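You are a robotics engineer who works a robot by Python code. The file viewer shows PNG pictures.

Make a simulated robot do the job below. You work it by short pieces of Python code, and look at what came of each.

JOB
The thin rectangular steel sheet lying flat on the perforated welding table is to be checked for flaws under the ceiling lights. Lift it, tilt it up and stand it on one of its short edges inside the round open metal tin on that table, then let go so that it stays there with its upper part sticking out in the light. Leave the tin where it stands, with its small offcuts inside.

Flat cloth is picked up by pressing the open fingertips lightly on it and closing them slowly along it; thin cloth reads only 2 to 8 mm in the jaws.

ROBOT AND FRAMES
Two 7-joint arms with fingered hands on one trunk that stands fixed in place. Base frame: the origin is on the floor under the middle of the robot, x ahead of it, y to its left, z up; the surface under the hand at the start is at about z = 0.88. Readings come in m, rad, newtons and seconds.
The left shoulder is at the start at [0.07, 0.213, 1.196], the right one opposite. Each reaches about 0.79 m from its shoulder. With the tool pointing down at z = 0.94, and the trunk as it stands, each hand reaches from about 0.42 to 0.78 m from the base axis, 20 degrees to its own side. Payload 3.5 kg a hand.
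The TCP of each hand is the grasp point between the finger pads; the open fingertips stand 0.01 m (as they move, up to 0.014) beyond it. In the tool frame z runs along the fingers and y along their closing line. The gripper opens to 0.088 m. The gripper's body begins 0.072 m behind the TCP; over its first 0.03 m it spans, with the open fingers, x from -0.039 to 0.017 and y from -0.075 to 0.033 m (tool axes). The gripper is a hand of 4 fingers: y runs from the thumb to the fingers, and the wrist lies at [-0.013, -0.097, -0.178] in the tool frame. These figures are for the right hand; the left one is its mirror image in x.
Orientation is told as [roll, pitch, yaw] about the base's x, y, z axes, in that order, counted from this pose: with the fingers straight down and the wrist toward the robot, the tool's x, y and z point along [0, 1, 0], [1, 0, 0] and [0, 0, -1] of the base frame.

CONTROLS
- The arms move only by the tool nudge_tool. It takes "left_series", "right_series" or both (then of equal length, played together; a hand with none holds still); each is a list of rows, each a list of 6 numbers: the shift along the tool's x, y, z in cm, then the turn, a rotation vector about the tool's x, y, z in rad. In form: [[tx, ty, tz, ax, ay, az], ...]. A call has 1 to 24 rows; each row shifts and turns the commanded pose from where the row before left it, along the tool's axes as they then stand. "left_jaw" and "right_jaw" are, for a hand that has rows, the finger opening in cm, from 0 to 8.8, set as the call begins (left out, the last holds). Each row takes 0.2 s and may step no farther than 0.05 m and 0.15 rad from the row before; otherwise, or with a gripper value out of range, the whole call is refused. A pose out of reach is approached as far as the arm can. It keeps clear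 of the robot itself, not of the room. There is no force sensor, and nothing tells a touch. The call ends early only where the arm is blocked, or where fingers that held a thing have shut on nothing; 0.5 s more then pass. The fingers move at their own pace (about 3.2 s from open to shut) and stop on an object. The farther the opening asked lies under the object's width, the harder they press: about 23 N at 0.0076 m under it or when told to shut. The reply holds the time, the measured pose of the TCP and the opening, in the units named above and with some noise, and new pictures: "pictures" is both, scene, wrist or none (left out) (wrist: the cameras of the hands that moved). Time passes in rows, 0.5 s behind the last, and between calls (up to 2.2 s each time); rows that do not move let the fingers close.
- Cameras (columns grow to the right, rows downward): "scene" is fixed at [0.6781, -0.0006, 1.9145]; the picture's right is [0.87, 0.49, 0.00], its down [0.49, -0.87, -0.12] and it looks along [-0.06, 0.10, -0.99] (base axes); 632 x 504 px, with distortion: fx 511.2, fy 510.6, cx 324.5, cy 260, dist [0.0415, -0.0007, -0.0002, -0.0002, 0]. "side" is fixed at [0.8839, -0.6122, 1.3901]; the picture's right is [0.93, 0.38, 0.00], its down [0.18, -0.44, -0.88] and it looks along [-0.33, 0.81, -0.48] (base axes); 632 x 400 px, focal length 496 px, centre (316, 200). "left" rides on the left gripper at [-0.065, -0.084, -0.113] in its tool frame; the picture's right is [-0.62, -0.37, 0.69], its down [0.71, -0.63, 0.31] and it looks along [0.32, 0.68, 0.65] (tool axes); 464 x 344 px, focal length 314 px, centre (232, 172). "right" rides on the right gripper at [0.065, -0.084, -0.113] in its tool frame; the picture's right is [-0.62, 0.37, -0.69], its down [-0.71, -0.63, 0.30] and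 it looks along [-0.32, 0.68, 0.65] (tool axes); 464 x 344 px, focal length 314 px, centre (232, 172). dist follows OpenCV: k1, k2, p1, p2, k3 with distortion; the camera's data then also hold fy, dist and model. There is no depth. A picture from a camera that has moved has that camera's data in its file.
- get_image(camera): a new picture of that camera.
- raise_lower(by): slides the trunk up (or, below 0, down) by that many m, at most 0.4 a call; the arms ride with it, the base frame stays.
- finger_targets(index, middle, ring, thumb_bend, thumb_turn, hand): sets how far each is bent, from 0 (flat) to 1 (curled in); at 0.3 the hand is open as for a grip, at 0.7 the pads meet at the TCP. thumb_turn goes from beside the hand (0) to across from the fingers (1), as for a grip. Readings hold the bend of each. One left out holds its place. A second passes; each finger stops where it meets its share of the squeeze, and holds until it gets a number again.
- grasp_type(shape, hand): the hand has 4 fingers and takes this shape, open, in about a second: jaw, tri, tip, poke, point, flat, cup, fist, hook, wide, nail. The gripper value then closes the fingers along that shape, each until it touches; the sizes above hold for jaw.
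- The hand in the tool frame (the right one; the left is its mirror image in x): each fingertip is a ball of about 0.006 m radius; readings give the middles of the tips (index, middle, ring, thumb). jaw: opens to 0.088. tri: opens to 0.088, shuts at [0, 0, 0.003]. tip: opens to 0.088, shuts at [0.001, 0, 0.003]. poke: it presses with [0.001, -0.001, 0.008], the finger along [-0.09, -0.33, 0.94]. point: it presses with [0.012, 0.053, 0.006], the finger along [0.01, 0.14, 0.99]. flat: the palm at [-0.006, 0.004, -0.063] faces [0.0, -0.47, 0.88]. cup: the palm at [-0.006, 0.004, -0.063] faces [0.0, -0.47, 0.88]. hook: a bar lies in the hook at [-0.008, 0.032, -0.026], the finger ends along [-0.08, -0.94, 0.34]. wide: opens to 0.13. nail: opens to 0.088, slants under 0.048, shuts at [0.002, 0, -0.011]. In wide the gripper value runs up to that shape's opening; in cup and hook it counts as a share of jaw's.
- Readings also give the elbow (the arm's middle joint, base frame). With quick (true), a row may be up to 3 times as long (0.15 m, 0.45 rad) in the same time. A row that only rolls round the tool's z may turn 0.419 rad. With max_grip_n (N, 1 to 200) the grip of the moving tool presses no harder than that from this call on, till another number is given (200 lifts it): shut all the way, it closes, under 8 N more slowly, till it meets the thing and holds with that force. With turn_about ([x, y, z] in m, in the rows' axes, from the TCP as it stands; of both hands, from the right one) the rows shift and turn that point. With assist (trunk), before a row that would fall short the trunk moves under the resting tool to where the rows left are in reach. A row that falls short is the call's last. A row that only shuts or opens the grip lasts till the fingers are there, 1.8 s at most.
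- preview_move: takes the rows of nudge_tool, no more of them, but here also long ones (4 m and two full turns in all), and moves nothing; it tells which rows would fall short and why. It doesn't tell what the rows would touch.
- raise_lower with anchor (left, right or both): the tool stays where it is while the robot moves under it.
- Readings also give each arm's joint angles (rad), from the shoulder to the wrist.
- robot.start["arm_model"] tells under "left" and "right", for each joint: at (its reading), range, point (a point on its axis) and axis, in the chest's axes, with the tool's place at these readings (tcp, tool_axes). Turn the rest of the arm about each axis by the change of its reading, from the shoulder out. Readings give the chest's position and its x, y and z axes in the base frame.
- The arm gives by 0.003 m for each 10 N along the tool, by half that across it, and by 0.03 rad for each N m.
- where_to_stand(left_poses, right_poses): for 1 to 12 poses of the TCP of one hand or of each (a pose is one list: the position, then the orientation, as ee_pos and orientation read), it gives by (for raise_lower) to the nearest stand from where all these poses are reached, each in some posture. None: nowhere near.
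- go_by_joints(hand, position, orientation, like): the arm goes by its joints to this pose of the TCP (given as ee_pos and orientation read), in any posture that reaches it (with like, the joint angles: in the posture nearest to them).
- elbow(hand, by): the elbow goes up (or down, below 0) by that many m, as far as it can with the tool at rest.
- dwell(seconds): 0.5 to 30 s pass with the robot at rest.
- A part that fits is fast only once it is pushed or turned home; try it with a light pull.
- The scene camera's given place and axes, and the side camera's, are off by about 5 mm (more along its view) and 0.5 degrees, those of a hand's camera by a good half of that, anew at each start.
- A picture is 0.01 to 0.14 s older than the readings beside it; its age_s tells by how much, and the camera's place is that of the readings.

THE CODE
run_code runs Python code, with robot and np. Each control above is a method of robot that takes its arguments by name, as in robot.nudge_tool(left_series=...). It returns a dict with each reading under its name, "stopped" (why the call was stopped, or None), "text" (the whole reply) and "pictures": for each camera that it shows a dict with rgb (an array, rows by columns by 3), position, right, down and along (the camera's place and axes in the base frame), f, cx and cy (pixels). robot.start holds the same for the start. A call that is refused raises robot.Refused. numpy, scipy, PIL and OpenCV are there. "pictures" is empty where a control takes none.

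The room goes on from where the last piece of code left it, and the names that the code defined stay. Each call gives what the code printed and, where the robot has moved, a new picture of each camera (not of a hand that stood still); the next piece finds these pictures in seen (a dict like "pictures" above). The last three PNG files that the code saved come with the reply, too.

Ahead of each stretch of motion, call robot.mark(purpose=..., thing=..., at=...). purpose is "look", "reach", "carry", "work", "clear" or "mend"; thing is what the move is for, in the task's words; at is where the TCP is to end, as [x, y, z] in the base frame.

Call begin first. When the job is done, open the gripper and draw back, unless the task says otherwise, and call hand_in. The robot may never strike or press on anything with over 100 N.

Request:
begin()

```text
The code runs in /workdir/runs/start0.
time_s: 0.0
left_ee_pos: [0.4638, 0.3169, 1.1815]
left_orientation: [0.0, 0.001, 0.001]
left_finger_gap: 0.0877
left_shape: jaw
left_bend: [0.3, 0.3, 0.3, 0.3, 0.97]
left_fingertips: [[-0.005, 0.0494, 0.0021], [0.0087, 0.0503, 0.0028], [0.022, 0.0495, 0.0], [0.0003, -0.05, 0.0007]]
left_joint angles: [2.786, 1.035, 0.897, 1.96, 1.306, -0.192, -0.716]
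left_elbow: [0.1449, 0.4536, 1.3492]
right_ee_pos: [0.5379, -0.1171, 1.1712]
right_orientation: [-0.003, 0.0, 0.0]
right_finger_gap: 0.0875
right_shape: jaw
right_bend: [0.3, 0.3, 0.3, 0.3, 0.97]
right_fingertips: [[0.0041, 0.0486, 0.0017], [-0.0088, 0.0498, 0.004], [-0.0227, 0.0498, 0.0002], [0.0005, -0.0502, 0.0013]]
right_joint angles: [2.569, 0.363, 0.916, 1.747, 1.002, -0.234, -0.227]
right_elbow: [0.2398, -0.296, 1.4254]
trunk travel left (down, up): [-0.759, 0.081]
chest position: [0.0033, 0.0011, 1.1962]
chest axes: [[1.0, -0.0002, -0.0027], [0.0002, 1.0, -0.0009], [0.0027, 0.0009, 1.0]]
at 0 s; pictures: scene, right, left, side
```

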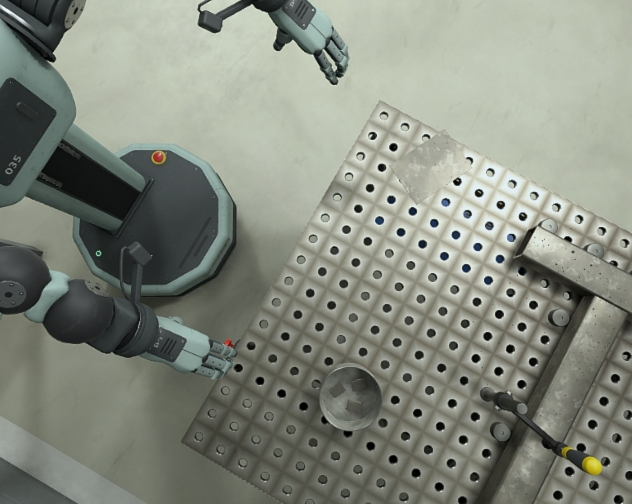

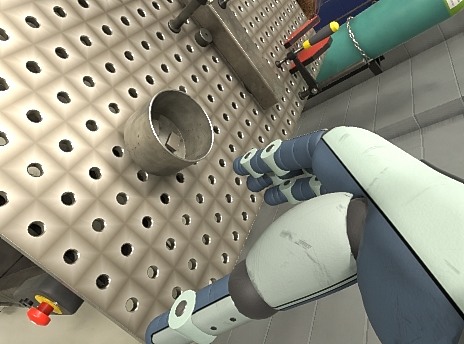

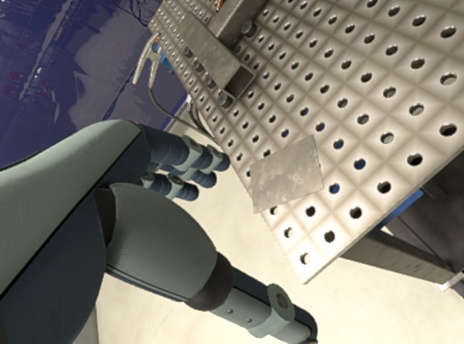

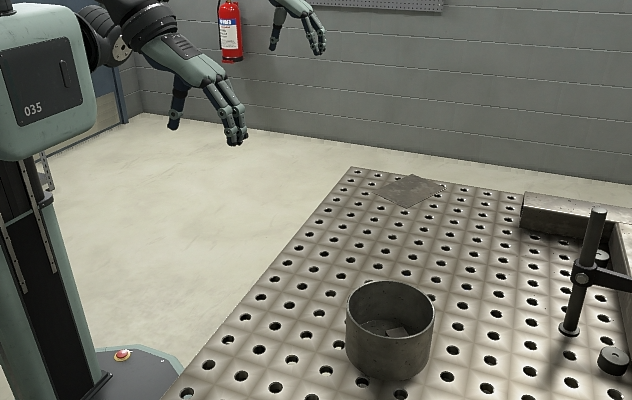

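```python
import cv2, json
from PIL import Image
S=robot.start
print(S.keys())
for k,p in S['pictures'].items():
    print(k,{a:b for a,b in p.items() if a!='rgb'})
print(json.dumps(S['arm_model'],default=lambda x:np.array(x).tolist()))
def crop(p,x0,y0,x1,y1,s,name):
    im=Image.fromarray(p['rgb'][y0:y1,x0:x1]).resize(((x1-x0)*s,(y1-y0)*s),Image.BICUBIC); im.save(name)
P=S['pictures']
crop(P['scene'],360,90,500,230,7,'a.png')
crop(P['side'],340,150,480,230,7,'b.png')
crop(P['left'],220,110,360,240,7,'c.png')
```

```text
dict_keys(['stopped', 'text', 'time_s', 'left_ee_pos', 'left_orientation', 'left_finger_gap', 'left_shape', 'left_bend', 'left_fingertips', 'left_joint angles', 'left_elbow', 'right_ee_pos', 'right_orientation', 'right_finger_gap', 'right_shape', 'right_bend', 'right_fingertips', 'right_joint angles', 'right_elbow', 'trunk travel left (down, up)', 'chest position', 'chest axes', 'pictures', 'arm_model'])
scene {'position': array([ 6.7810e-01, -6.0000e-04,  1.9145e+00]), 'right': array([0.8715, 0.4904, 0.    ]), 'down': array([ 0.487 , -0.8655, -0.1169]), 'along': array([-0.0573,  0.1019, -0.9931]), 'f': 511.2, 'cx': 324.5, 'cy': 260.0, 'fy': 510.6, 'dist': array([ 0.0415, -0.0007, -0.0002, -0.0002,  0.    ]), 'model': 'radial', 'age_s': 0.049}
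right {'position': array([ 0.4533, -0.0517,  1.2852]), 'right': array([ 0.3679, -0.619 ,  0.6938]), 'down': array([-0.6309, -0.7143, -0.3029]), 'along': array([ 0.6831, -0.3263, -0.6533]), 'f': 313.5, 'cx': 232.0, 'cy': 172.0, 'age_s': 0.026}
left {'position': array([0.3812, 0.2512, 1.2956]), 'right': array([-0.371 , -0.6213, -0.6903]), 'down': array([-0.6309,  0.714 , -0.3036]), 'along': array([ 0.6815,  0.3228, -0.6568]), 'f': 313.5, 'cx': 232.0, 'cy': 172.0, 'age_s': 0.044}
side {'position': array([ 0.8839, -0.6122,  1.3901]), 'right': array([0.9257, 0.3782, 0.    ]), 'down': array([ 0.1815, -0.4441, -0.8774]), 'along': array([-0.3319,  0.8122, -0.4798]), 'f': 496.4, 'cx': 316.0, 'cy': 200.0, 'age_s': 0.076}
{"left": {"at": [2.78485, 1.03446, 0.8964, 1.95948, 1.30498, -0.19199, -0.71576], "range": [[-1.15192, 2.96706], [-0.40143, 2.56563], [-2.56563, 2.56563], [0.03491, 2.51327], [-1.46608, 1.46608], [-2.00713, 2.00713], [-3.00197, 3.00197]], "point": [[0.0668, 0.1443, 0.0005], [0.0668, 0.2118, 0.0005], [0.0825, 0.2878, 0.043], [0.1427, 0.4537, 0.1542], [0.3094, 0.3183, 0.2159], [0.3606, 0.3274, 0.1657], [0.3939, 0.3274, 0.1219]], "axis": [[0.0, -1.0, -0.0009], [-0.938, -0.0003, 0.3466], [-0.1771, -0.8591, -0.4802], [0.5466, 0.3198, -0.7739], [0.4741, 0.6436, 0.6008], [0.5224, -0.7549, 0.3964], [-0.6053, -0.0009, 0.796]], "slides": [false, false, false, false, false, false, false], "tcp": [0.4583, 0.315, -0.0117], "tool_axes": [[-0.0001, 1.0, 0.001], [1.0, 0.0001, 0.0043], [0.0043, 0.001, -1.0]]}, "right": {"at": [2.56947, 0.3625, 0.91612, 1.74707, 1.00199, -0.23405, -0.22707], "range": [[-1.15192, 2.96706], [-0.40143, 2.56563], [-2.56563, 2.56563], [0.03491, 2.51327], [-1.46608, 1.46608], [-2.00713, 2.00713], [-3.00197, 3.00197]], "point": [[0.0668, -0.1465, 0.0002],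 [0.0668, -0.214, 0.0001], [0.1114, -0.2455, 0.0698], [0.2347, -0.2974, 0.2298], [0.3778, -0.1281, 0.2014], [0.4335, -0.1319, 0.1554], [0.4668, -0.1319, 0.1116]], "axis": [[0.0, -1.0, -0.0009], [0.8422, 0.0005, -0.5391], [0.5041, -0.3553, 0.7872], [-0.5517, 0.5688, 0.61], [-0.6128, 0.2197, -0.7591], [-0.1796, -0.9742, -0.1369], [0.6064, 0.0, -0.7951]], "slides": [false, false, false, false, false, false, false], "tcp": [0.5314, -0.1193, -0.0219], "tool_axes": [[0.0006, 1.0, 0.0004], [1.0, -0.0006, 0.0058], [0.0058, 0.0004, -1.0]]}}
at 0 s; pictures: a.png, b.png, c.png
```

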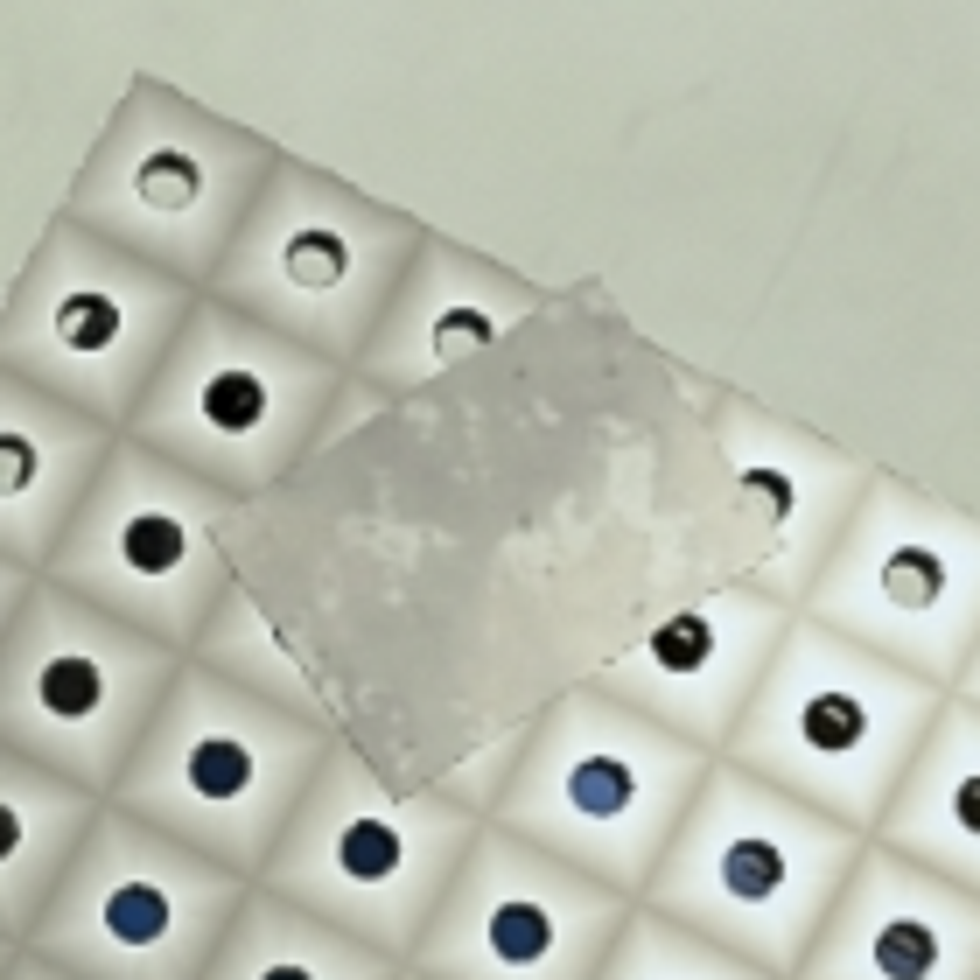

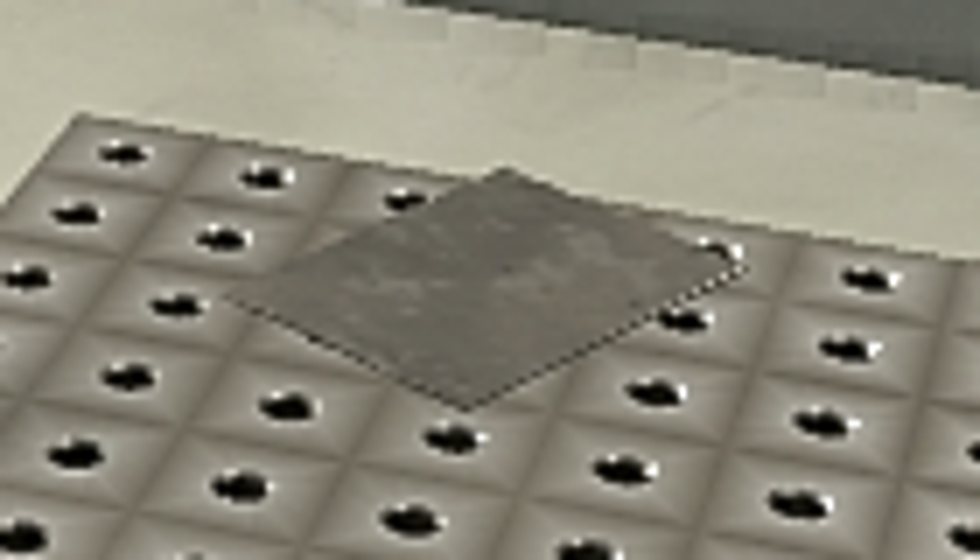

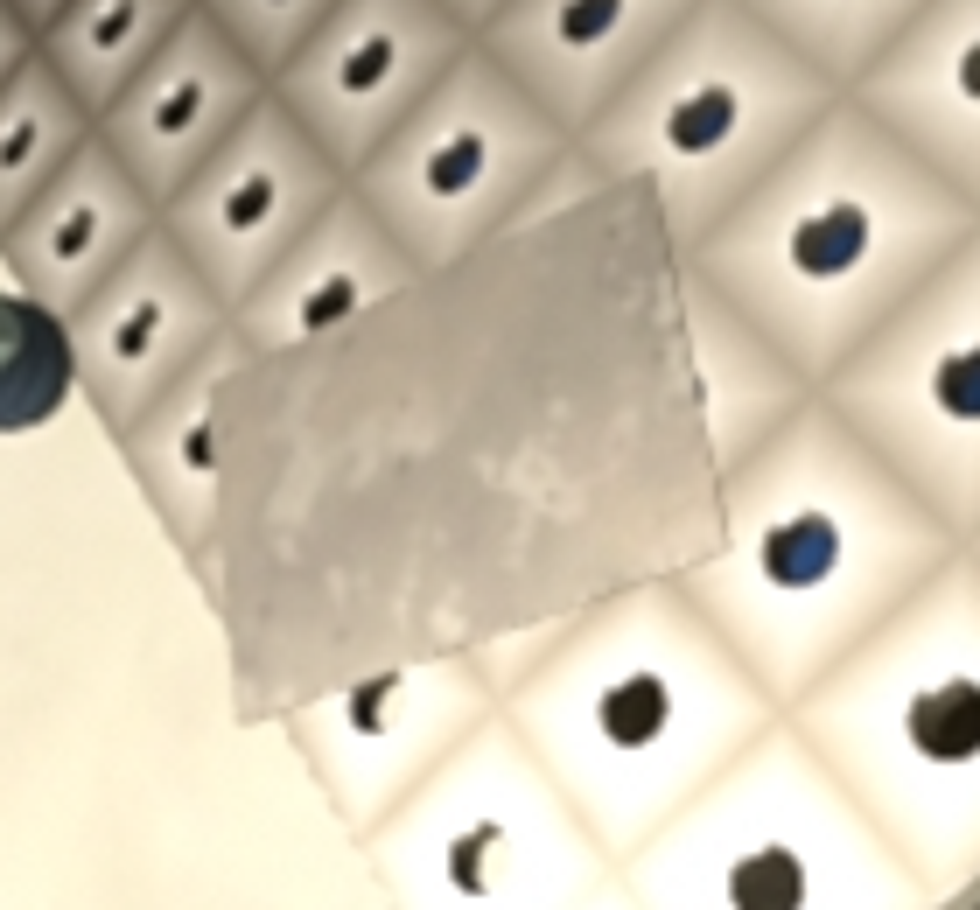

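```python
def ray(p,u,v):
    x=(u-p['cx'])/p['f']; y=(v-p['cy'])/p.get('fy',p['f'])
    if 'dist' in p:
        K=np.array([[p['f'],0,p['cx']],[0,p['fy'],p['cy']],[0,0,1]])
        x,y=cv2.undistortPoints(np.array([[[u,v]]],float),K,np.array(p['dist']))[0,0]
    d=x*np.array(p['right'])+y*np.array(p['down'])+np.array(p['along'])
    return np.array(p['position']),d/np.linalg.norm(d)
def onz(p,u,v,z):
    o,d=ray(p,u,v); return o+d*(z-o[2])/d[2]
def proj(p,X):
    X=np.atleast_2d(X)-np.array(p['position'])
    x=X@p['right']/(X@p['along']); y=X@p['down']/(X@p['along'])
    if 'dist' in p:
        k1,k2,p1,p2,k3=p['dist']; r2=x*x+y*y; s=1+k1*r2+k2*r2*r2+k3*r2**3
        x,y=x*s+2*p1*x*y+p2*(r2+2*x*x), y*s+p1*(r2+2*y*y)+2*p2*x*y
    return np.stack([p['cx']+p['f']*x,p['cy']+p.get('fy',p['f'])*y],1)
def tri(obs):
    A=np.zeros((3,3));b=np.zeros(3)
    rs=[ray(*o) for o in obs]
    for o,d in rs:
        M=np.eye(3)-np.outer(d,d);A+=M;b+=M@o
    X=np.linalg.solve(A,b)
    return X,[round(float(np.linalg.norm(np.cross(X-o,d))),4) for o,d in rs]
np.set_printoptions(precision=4,suppress=True,linewidth=150)
def uc(x0,y0,s,pts): return [(x0+a/s-0.5,y0+b/s-0.5) for a,b in pts]
sc=uc(360,90,7,[(205,528),(594,274),(786,545),(397,803),(138,70)])
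sd=uc(340,150,7,[(222,296),(507,167),(749,269),(467,411),(80,114)])
lf=uc(220,110,7,[(730,549),(240,727),(211,380),(655,169)])
for i in range(5):
    obs=[(P['scene'],*sc[i]),(P['side'],*sd[i])]+([(P['left'],*lf[i])] if i<4 else [])
    print(tri(obs),[onz(*o,0.88) for o in obs])
crop(P['scene'],300,345,400,445,9,'a.png')
crop(P['side'],330,265,450,395,7,'b.png')
crop(P['right'],110,75,230,190,8,'c.png')
```

```text
(array([0.6344, 0.3378, 0.8814]), [0.0068, 0.0067, 0.0039]) [array([0.6372, 0.3447, 0.88  ]), array([0.6296, 0.3324, 0.88  ]), array([0.6383, 0.3354, 0.88  ])]
(array([0.6974, 0.4622, 0.882 ]), [0.007, 0.0063, 0.0038]) [array([0.7011, 0.4697, 0.88  ]), array([0.692 , 0.4595, 0.88  ]), array([0.7006, 0.4598, 0.88  ])]
(array([0.7856, 0.4161, 0.8829]), [0.007, 0.0062, 0.0039]) [array([0.7895, 0.4239, 0.88  ]), array([0.7805, 0.4141, 0.88  ]), array([0.7904, 0.4138, 0.88  ])]
(array([0.7227, 0.2929, 0.8818]), [0.0066, 0.0059, 0.0034]) [array([0.7263, 0.2992, 0.88  ]), array([0.7181, 0.2893, 0.88  ]), array([0.7263, 0.2901, 0.88  ])]
(array([0.5456, 0.4597, 0.8741]), [0.0058, 0.0058]) [array([0.5518, 0.459 , 0.88  ]), array([0.5442, 0.4454, 0.88  ])]
at 0 s; pictures: a.png, b.png, c.png
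```

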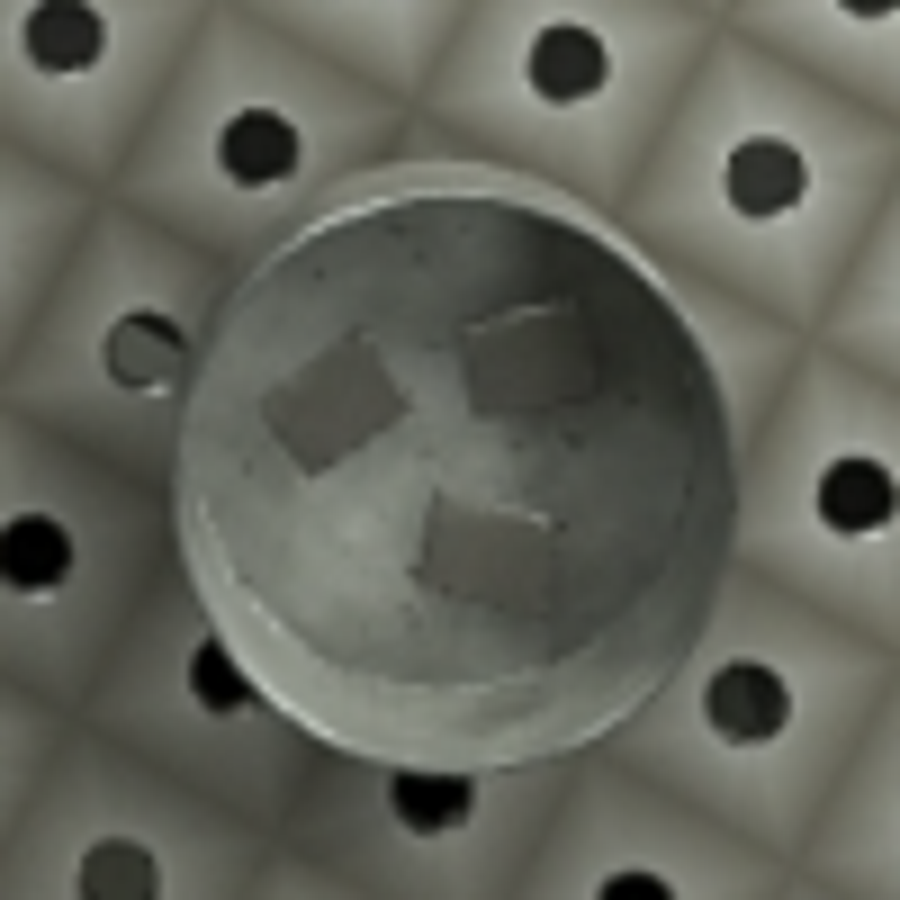

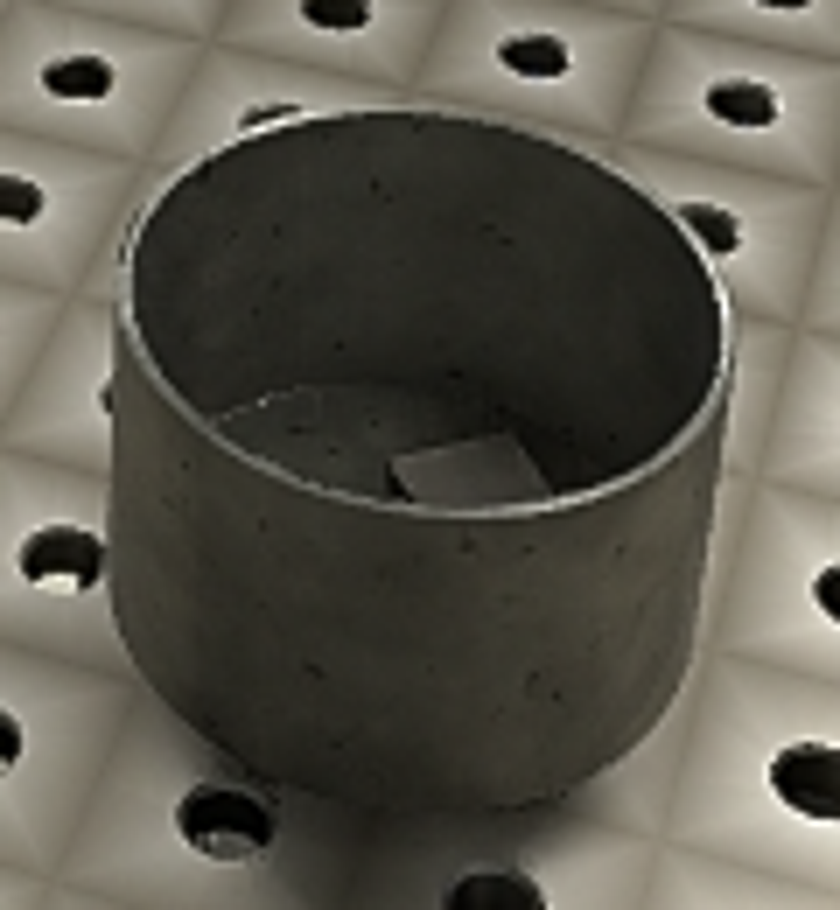

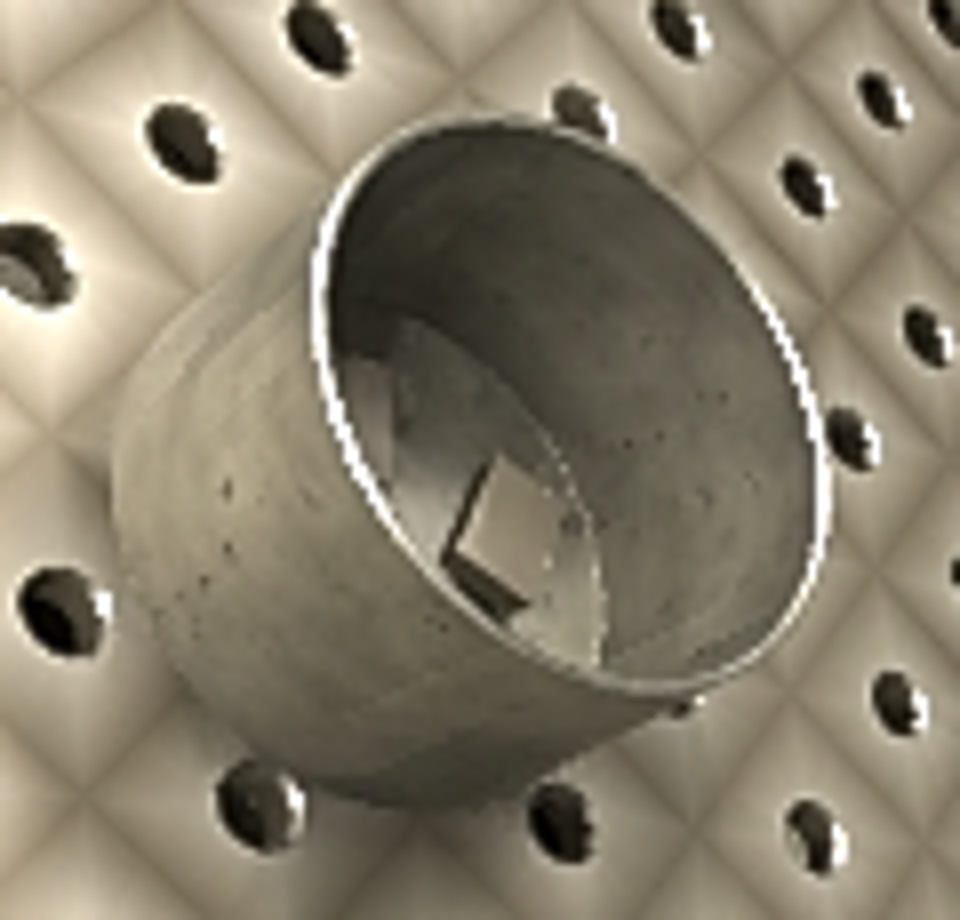

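```python
def rect(p,z,x0,x1,y0,y1,res=0.001):
    # top view: image up = +x , image left = +y
    xs=np.arange(x1,x0,-res); ys=np.arange(y1,y0,-res)
    X,Y=np.meshgrid(xs,ys,indexing='ij')
    pts=np.stack([X.ravel(),Y.ravel(),np.full(X.size,z)],1)
    uv=proj(p,pts); bad=((pts-p['position'])@p['along'])<0.01; uv[bad]=-10
    uv=uv.reshape(len(xs),len(ys),2).astype(np.float32)
    return cv2.remap(p['rgb'],uv[...,0],uv[...,1],cv2.INTER_CUBIC)
ims=[rect(P[k],0.88,0.45,1.15,-0.45,0.55) for k in ['scene','side','left','right']]
Image.fromarray(np.vstack(ims[:2])).save('a.png');Image.fromarray(np.vstack(ims[2:])).save('b.png')
```

```text
at 0 s; pictures: a.png, b.png
```

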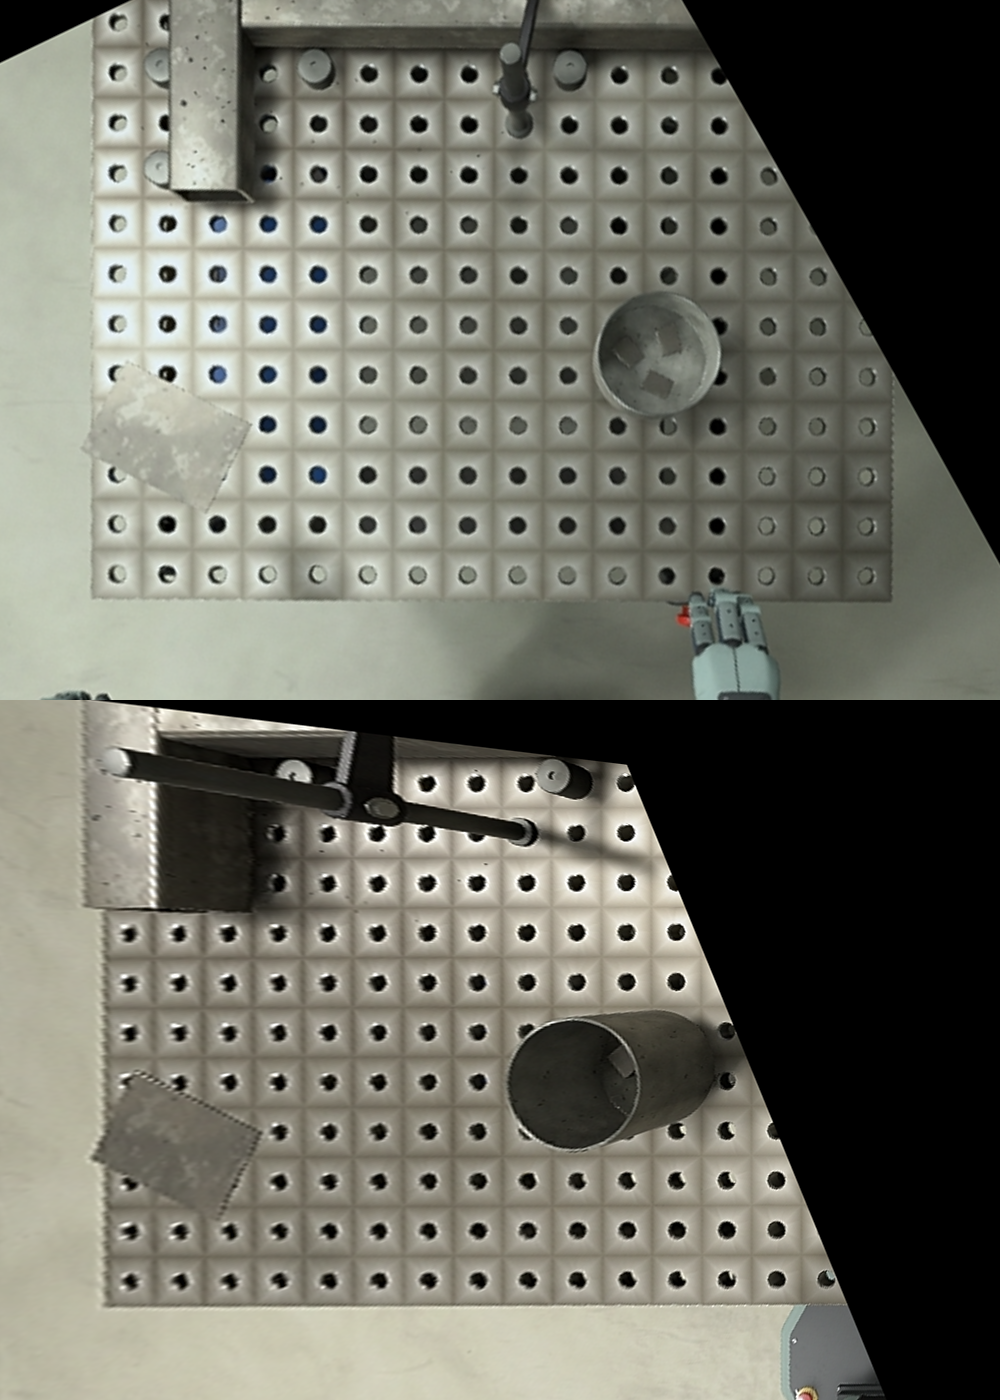

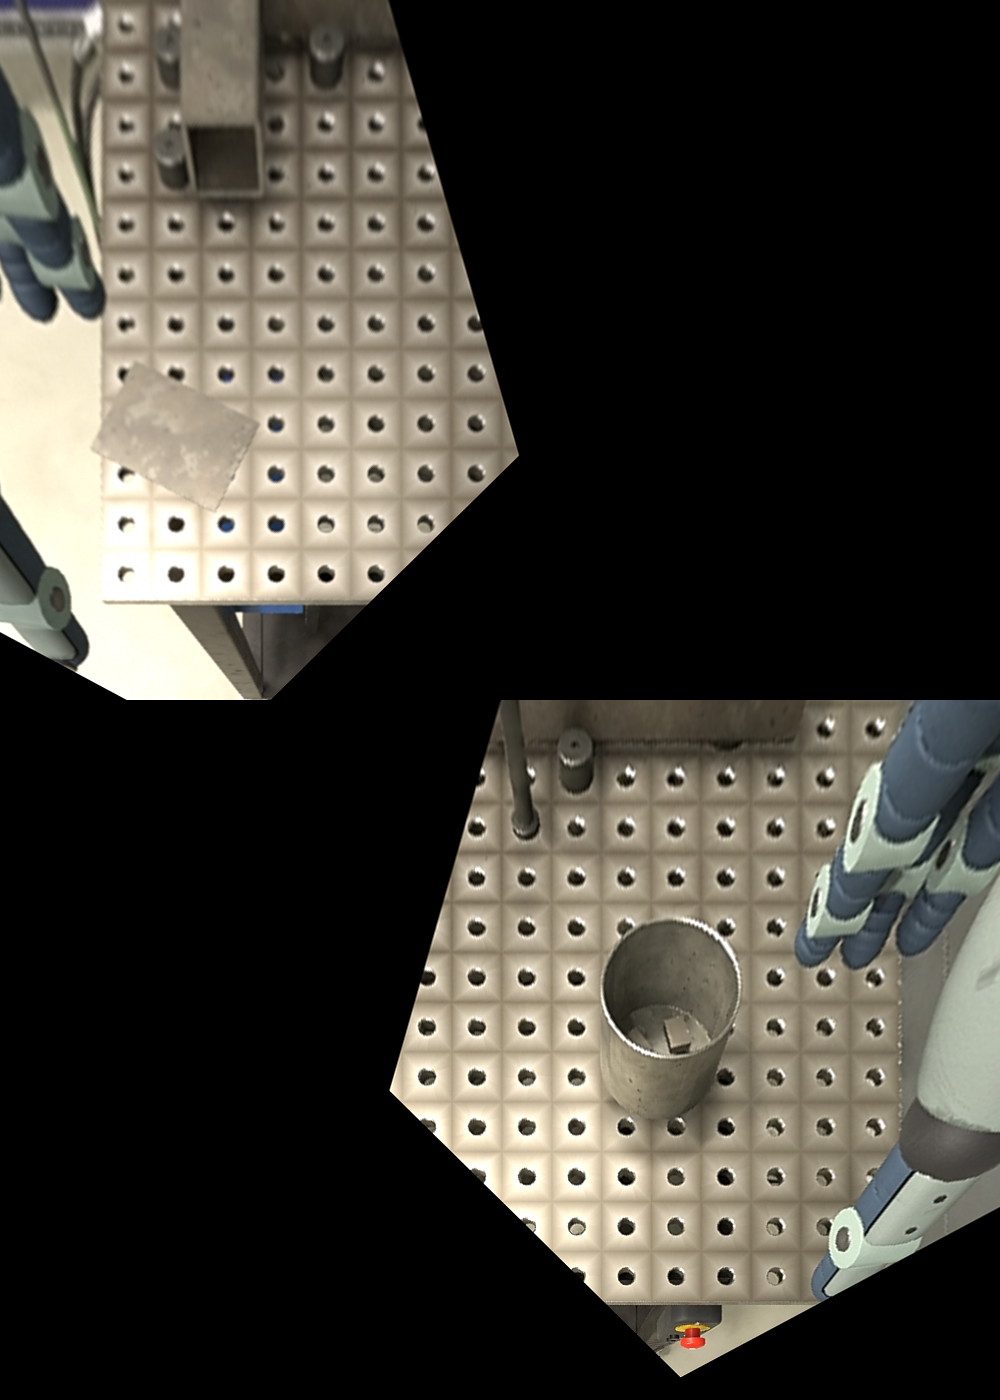

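```python
from scipy.spatial.transform import Rotation as Rot
from scipy.optimize import least_squares
from scipy import ndimage as ndi
def crossings(p,off=(0,0),z=0.88,thr=0.55,search=7):
    x0,x1,y0,y1=0.45,1.15,-0.45,0.55
    im=rect(p,z,x0,x1,y0,y1).astype(np.float32).mean(2)
    g=np.log(im+5)
    r=11; a=np.arange(-r,r+1); A,B=np.meshgrid(a,a)
    T=-(np.maximum(np.exp(-np.abs(A)/4.),np.exp(-np.abs(B)/4.))).astype(np.float32)
    C=cv2.matchTemplate(g,T,cv2.TM_CCOEFF_NORMED); C=np.pad(C,r)
    out=[]
    for i in range(1,11):
        for j in range(1,16):
            X=0.55+0.05*i+off[0];Y=0.45-0.05*j+off[1]
            ri=int(round((x1-X)*1000));ci=int(round((y1-Y)*1000))
            if im[ri-18:ri+19,ci-18:ci+19].min()<3: continue
            w=C[ri-search:ri+search+1,ci-search:ci+search+1]; k=np.unravel_index(w.argmax(),w.shape)
            if w.max()<thr or min(k)==0 or max(k)==2*search: continue
            f=lambda m,c,n:0.5*(m-n)/(m-2*c+n)
            dr=f(w[k[0]-1,k[1]],w[k],w[k[0]+1,k[1]]);dc=f(w[k[0],k[1]-1],w[k],w[k[0],k[1]+1])
            Xm=x1-(ri-search+k[0]+dr)/1000;Ym=y1-(ci-search+k[1]+dc)/1000
            out.append((i,j,*proj(p,[Xm,Ym,z])[0],w.max(),Xm-0.55-0.05*i,Ym-0.45+0.05*j))
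    return np.array(out)
offs={'scene':(0,0.008),'side':(-0.006,-0.002),'left':(0,-0.001),'right':(-0.002,-0.001)}
CR={k:crossings(P[k],offs[k],thr=0.7) for k in P}
for k in CR: print(k,len(CR[k]),CR[k][:,5:].mean(0),CR[k][:,5:].std(0))
def adj(p,d):
    q=dict(p);R=Rot.from_rotvec(d[3:]).as_matrix()
    q['position']=np.array(p['position'])+d[:3]
    for a in('right','down','along'): q[a]=R@np.array(p[a])
    return q
names=['scene','side','left','right']
def gridpts(ij,t):
    c,s=np.cos(t[3]),np.sin(t[3]); a=0.05*ij[:,0];b=-0.05*ij[:,1]
    return np.stack([t[0]+c*a-s*b,t[1]+s*a+c*b,np.full(len(a),t[2])],1)
def res(v):
    r=[]
    for n,k in enumerate(names):
        d=v[4+6*n:10+6*n]
        r.append(((proj(adj(P[k],d),gridpts(CR[k][:,:2],v[:4]))-CR[k][:,2:4])/0.3).ravel())
        s=1 if n<2 else 0.55
        r.append(d[:3]/(0.004*s));r.append(d[3:]/(0.006*s))
    return np.concatenate(r)
sol=least_squares(res,np.r_[0.55,0.45,0.88,0,np.zeros(24)],loss='soft_l1')
print(sol.x[:4],np.sqrt(np.diag(np.linalg.inv(sol.jac.T@sol.jac)))[:4]);print(sol.x[4:].reshape(4,6)); print(np.sqrt(np.mean(sol.fun**2)))
TB=sol.x[:4]; D={k:sol.x[4+6*n:10+6*n] for n,k in enumerate(names)}
Q={k:adj(P[k],D[k]) for k in names}
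for i in range(4):
    obs=[(Q['scene'],*sc[i]),(Q['side'],*sd[i]),(Q['left'],*lf[i])]
    print(tri(obs))
```

```text
scene 118 [0.0003 0.007 ] [0.001  0.0006]
right 60 [-0.0017 -0.0008] [0.0006 0.0006]
left 49 [ 0.0016 -0.0008] [0.0003 0.0003]
side 81 [-0.0066 -0.0021] [0.001  0.0008]
[0.5491 0.4487 0.8792 0.0004] [0.0021 0.0017 0.0015 0.0021]
[[ 0.005  -0.0025 -0.0011 -0.0057  0.0053  0.0042]
 [ 0.0049 -0.0027  0.0024 -0.0007  0.0005 -0.0025]
 [-0.0027 -0.0001 -0.0009 -0.     -0.0006 -0.0006]
 [-0.0002  0.0019  0.0006 -0.0037  0.0001 -0.0011]]
0.35025843193981976
(array([0.6354, 0.3352, 0.8793]), [0.0003, 0.0003, 0.0003])
(array([0.6985, 0.4596, 0.8799]), [0.0001, 0.0006, 0.0006])
(array([0.7871, 0.4136, 0.8805]), [0.0006, 0.0003, 0.0005])
(array([0.7242, 0.2901, 0.8795]), [0.0003, 0.0003, 0.0005])
at 0 s; pictures: none, as the robot has not moved
```

```python
rim={'scene':uc(300,345,9,[(455,193),(320,226),(180,470),(300,722),(455,768),(735,490),(640,258),(215,620),(660,680)]),
 'side':uc(330,265,7,[(125,280),(290,118),(400,110),(600,165),(727,320),(640,470),(470,514),(260,466),(160,375)]),
 'right':uc(110,75,8,[(320,280),(350,185),(480,120),(700,232),(790,370),(822,490),(760,655),(650,688),(470,605),(350,455)])}
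def rr(v):
    return np.array([np.linalg.norm(onz(Q[k],*uv,v[2])[:2]-v[:2])-v[3] for k in rim for uv in rim[k]])
s=least_squares(rr,[0.79,-0.1,0.96,0.06]);TIN=s.x;print(TIN,np.abs(s.fun).max())
offc={'A':[(260,405),(360,335),(410,405),(312,477)],'B':[(462,332),(575,300),(602,390),(485,422)],'C':[(437,490),(560,525),(540,615),(415,578)]}
for k in offc: print(k,np.array([onz(Q['scene'],*uv,0.887)[:2] for uv in uc(300,345,9,offc[k])]).round(4).tolist())
print(tri([(Q['scene'],*uc(300,345,9,[(437,490)])[0]),(Q['right'],*uc(110,75,8,[(455,548)])[0])]))
print(tri([(Q['scene'],*uc(300,345,9,[(462,332)])[0]),(Q['side'],*uc(330,265,7,[(392,460)])[0])]))
print(tri([(Q['scene'],*uc(300,345,9,[(575,300)])[0]),(Q['side'],*uc(330,265,7,[(510,433)])[0])]))
Image.fromarray(rect(Q['scene'],0.887,0.70,0.88,-0.20,-0.02,0.0002)).save('a.png')
crop(P['left'],264,130,464,344,5,'b.png')
crop(P['right'],0,200,200,344,5,'c.png')
```

```text
[ 0.7882 -0.1077  0.9534  0.0565] 0.0014543915243376629
A [[0.751, -0.1224], [0.7626, -0.0987], [0.7793, -0.1063], [0.7683, -0.1301]]
B [[0.7816, -0.0871], [0.7996, -0.069], [0.814, -0.0828], [0.7952, -0.1013]]
C [[0.7932, -0.119], [0.8199, -0.1123], [0.8254, -0.1309], [0.7981, -0.1376]]
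(array([ 0.7927, -0.1185,  0.8921]), [0.0, 0.0])
(array([ 0.7809, -0.0868,  0.8914]), [0.0002, 0.0002])
(array([ 0.8001, -0.0686,  0.8896]), [0.0008, 0.0008])
at 0 s; pictures: a.png, b.png, c.png
```

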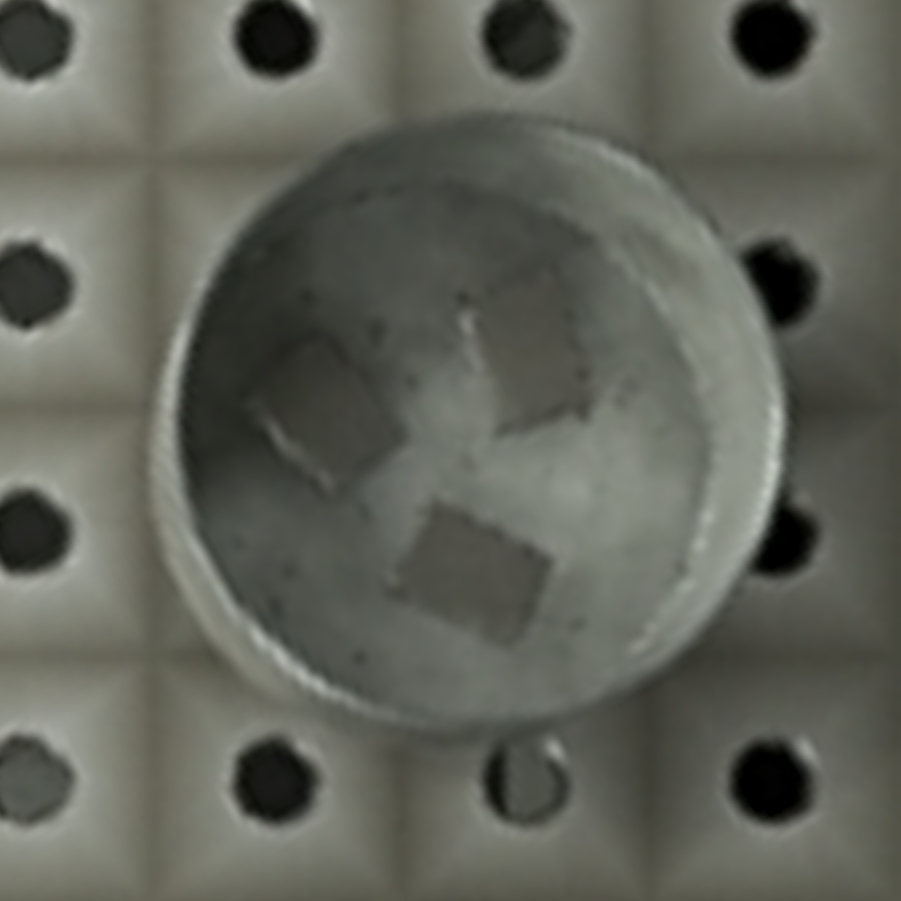

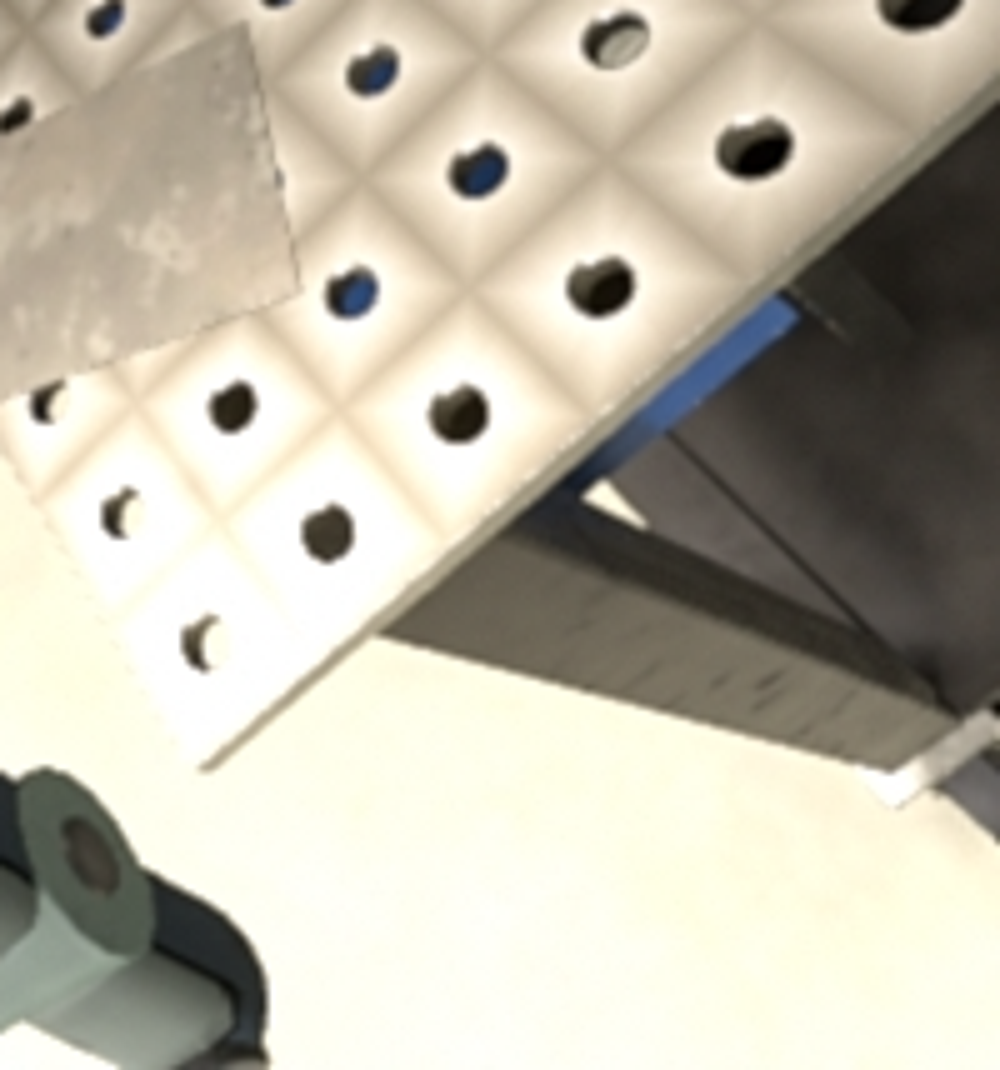

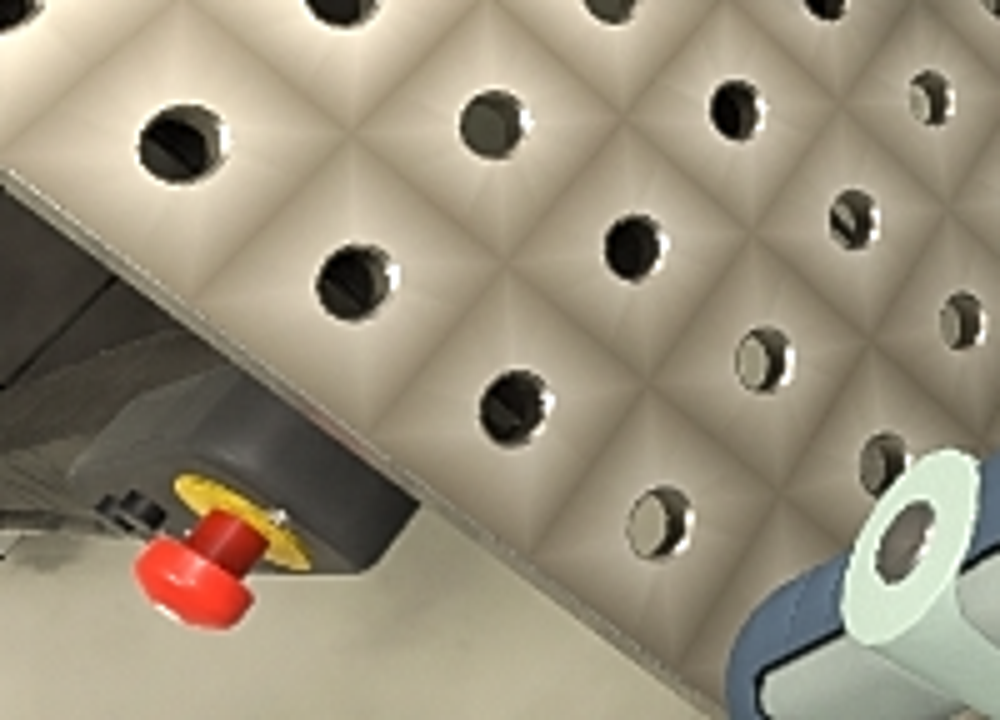

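```python
print('button',tri([(Q['scene'],228,343),(Q['right'],38,316)]))
R0=np.array([[0,1,0],[1,0,0],[0,0,-1.]]).T
def ori2R(o): return Rot.from_euler('xyz',o).as_matrix()@R0
def R2ori(R): return Rot.from_matrix(R@R0.T).as_euler('xyz')
rad=np.radians
def W(**k):
    r=robot.where_to_stand(**k); return r['text'] if isinstance(r,dict) else r
for pose in [[0.775,-0.112,1.0,0,rad(-10),rad(15)],[0.775,-0.112,1.1,0,rad(-10),rad(15)],[0.775,-0.112,1.0,0,rad(-25),rad(15)],[0.785,-0.11,1.1,0,0,rad(15)],[0.785,-0.11,1.0,0,0,rad(15)],
             [0.52,0.12,0.88,0,rad(-90),rad(20)],[0.52,0.12,0.88,0,rad(-70),rad(20)],[0.52,0.2,0.88,0,rad(-75),rad(30)],[0.52,0.28,0.88,0,rad(-75),rad(35)],[0.52,0.05,0.88,0,rad(-75),rad(15)]]:
    print('R',np.round(pose,2),W(right_poses=[pose]))
for pose in [[0.711,0.375,0.89,0,0,rad(63)],[0.711,0.375,0.89,0,0,rad(30)],[0.68,0.34,0.89,0,0,rad(30)],[0.711,0.375,0.89,0,rad(-20),rad(30)],[0.775,-0.10,1.0,0,rad(-30),rad(-25)],[0.755,-0.09,1.0,0,rad(-60),rad(-25)]]:
    print('L',np.round(pose,2),W(left_poses=[pose]))
```

```text
button (array([ 0.5198, -0.1571,  0.799 ]), [0.0029, 0.0029])
R [ 0.78 -0.11  1.    0.   -0.17  0.26] by: None
R [ 0.78 -0.11  1.1   0.   -0.17  0.26] by: None
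R [ 0.78 -0.11  1.    0.   -0.44  0.26] by: 0.0
R [ 0.78 -0.11  1.1   0.    0.    0.26] by: None
R [ 0.78 -0.11  1.    0.    0.    0.26] by: None
R [ 0.52  0.12  0.88  0.   -1.57  0.35] by: -0.2
R [ 0.52  0.12  0.88  0.   -1.22  0.35] by: -0.1
R [ 0.52  0.2   0.88  0.   -1.31  0.52] by: -0.3
R [ 0.52  0.28  0.88  0.   -1.31  0.61] by: -0.2
R [ 0.52  0.05  0.88  0.   -1.31  0.26] by: -0.1
L [0.71 0.38 0.89 0.   0.   1.1 ] by: None
L [0.71 0.38 0.89 0.   0.   0.52] by: None
L [0.68 0.34 0.89 0.   0.   0.52] by: -0.1
L [ 0.71  0.38  0.89  0.   -0.35  0.52] by: -0.1
L [ 0.78 -0.1   1.    0.   -0.52 -0.44] by: None
L [ 0.76 -0.09  1.    0.   -1.05 -0.44] by: -0.2
at 0 s; pictures: scene, side
```

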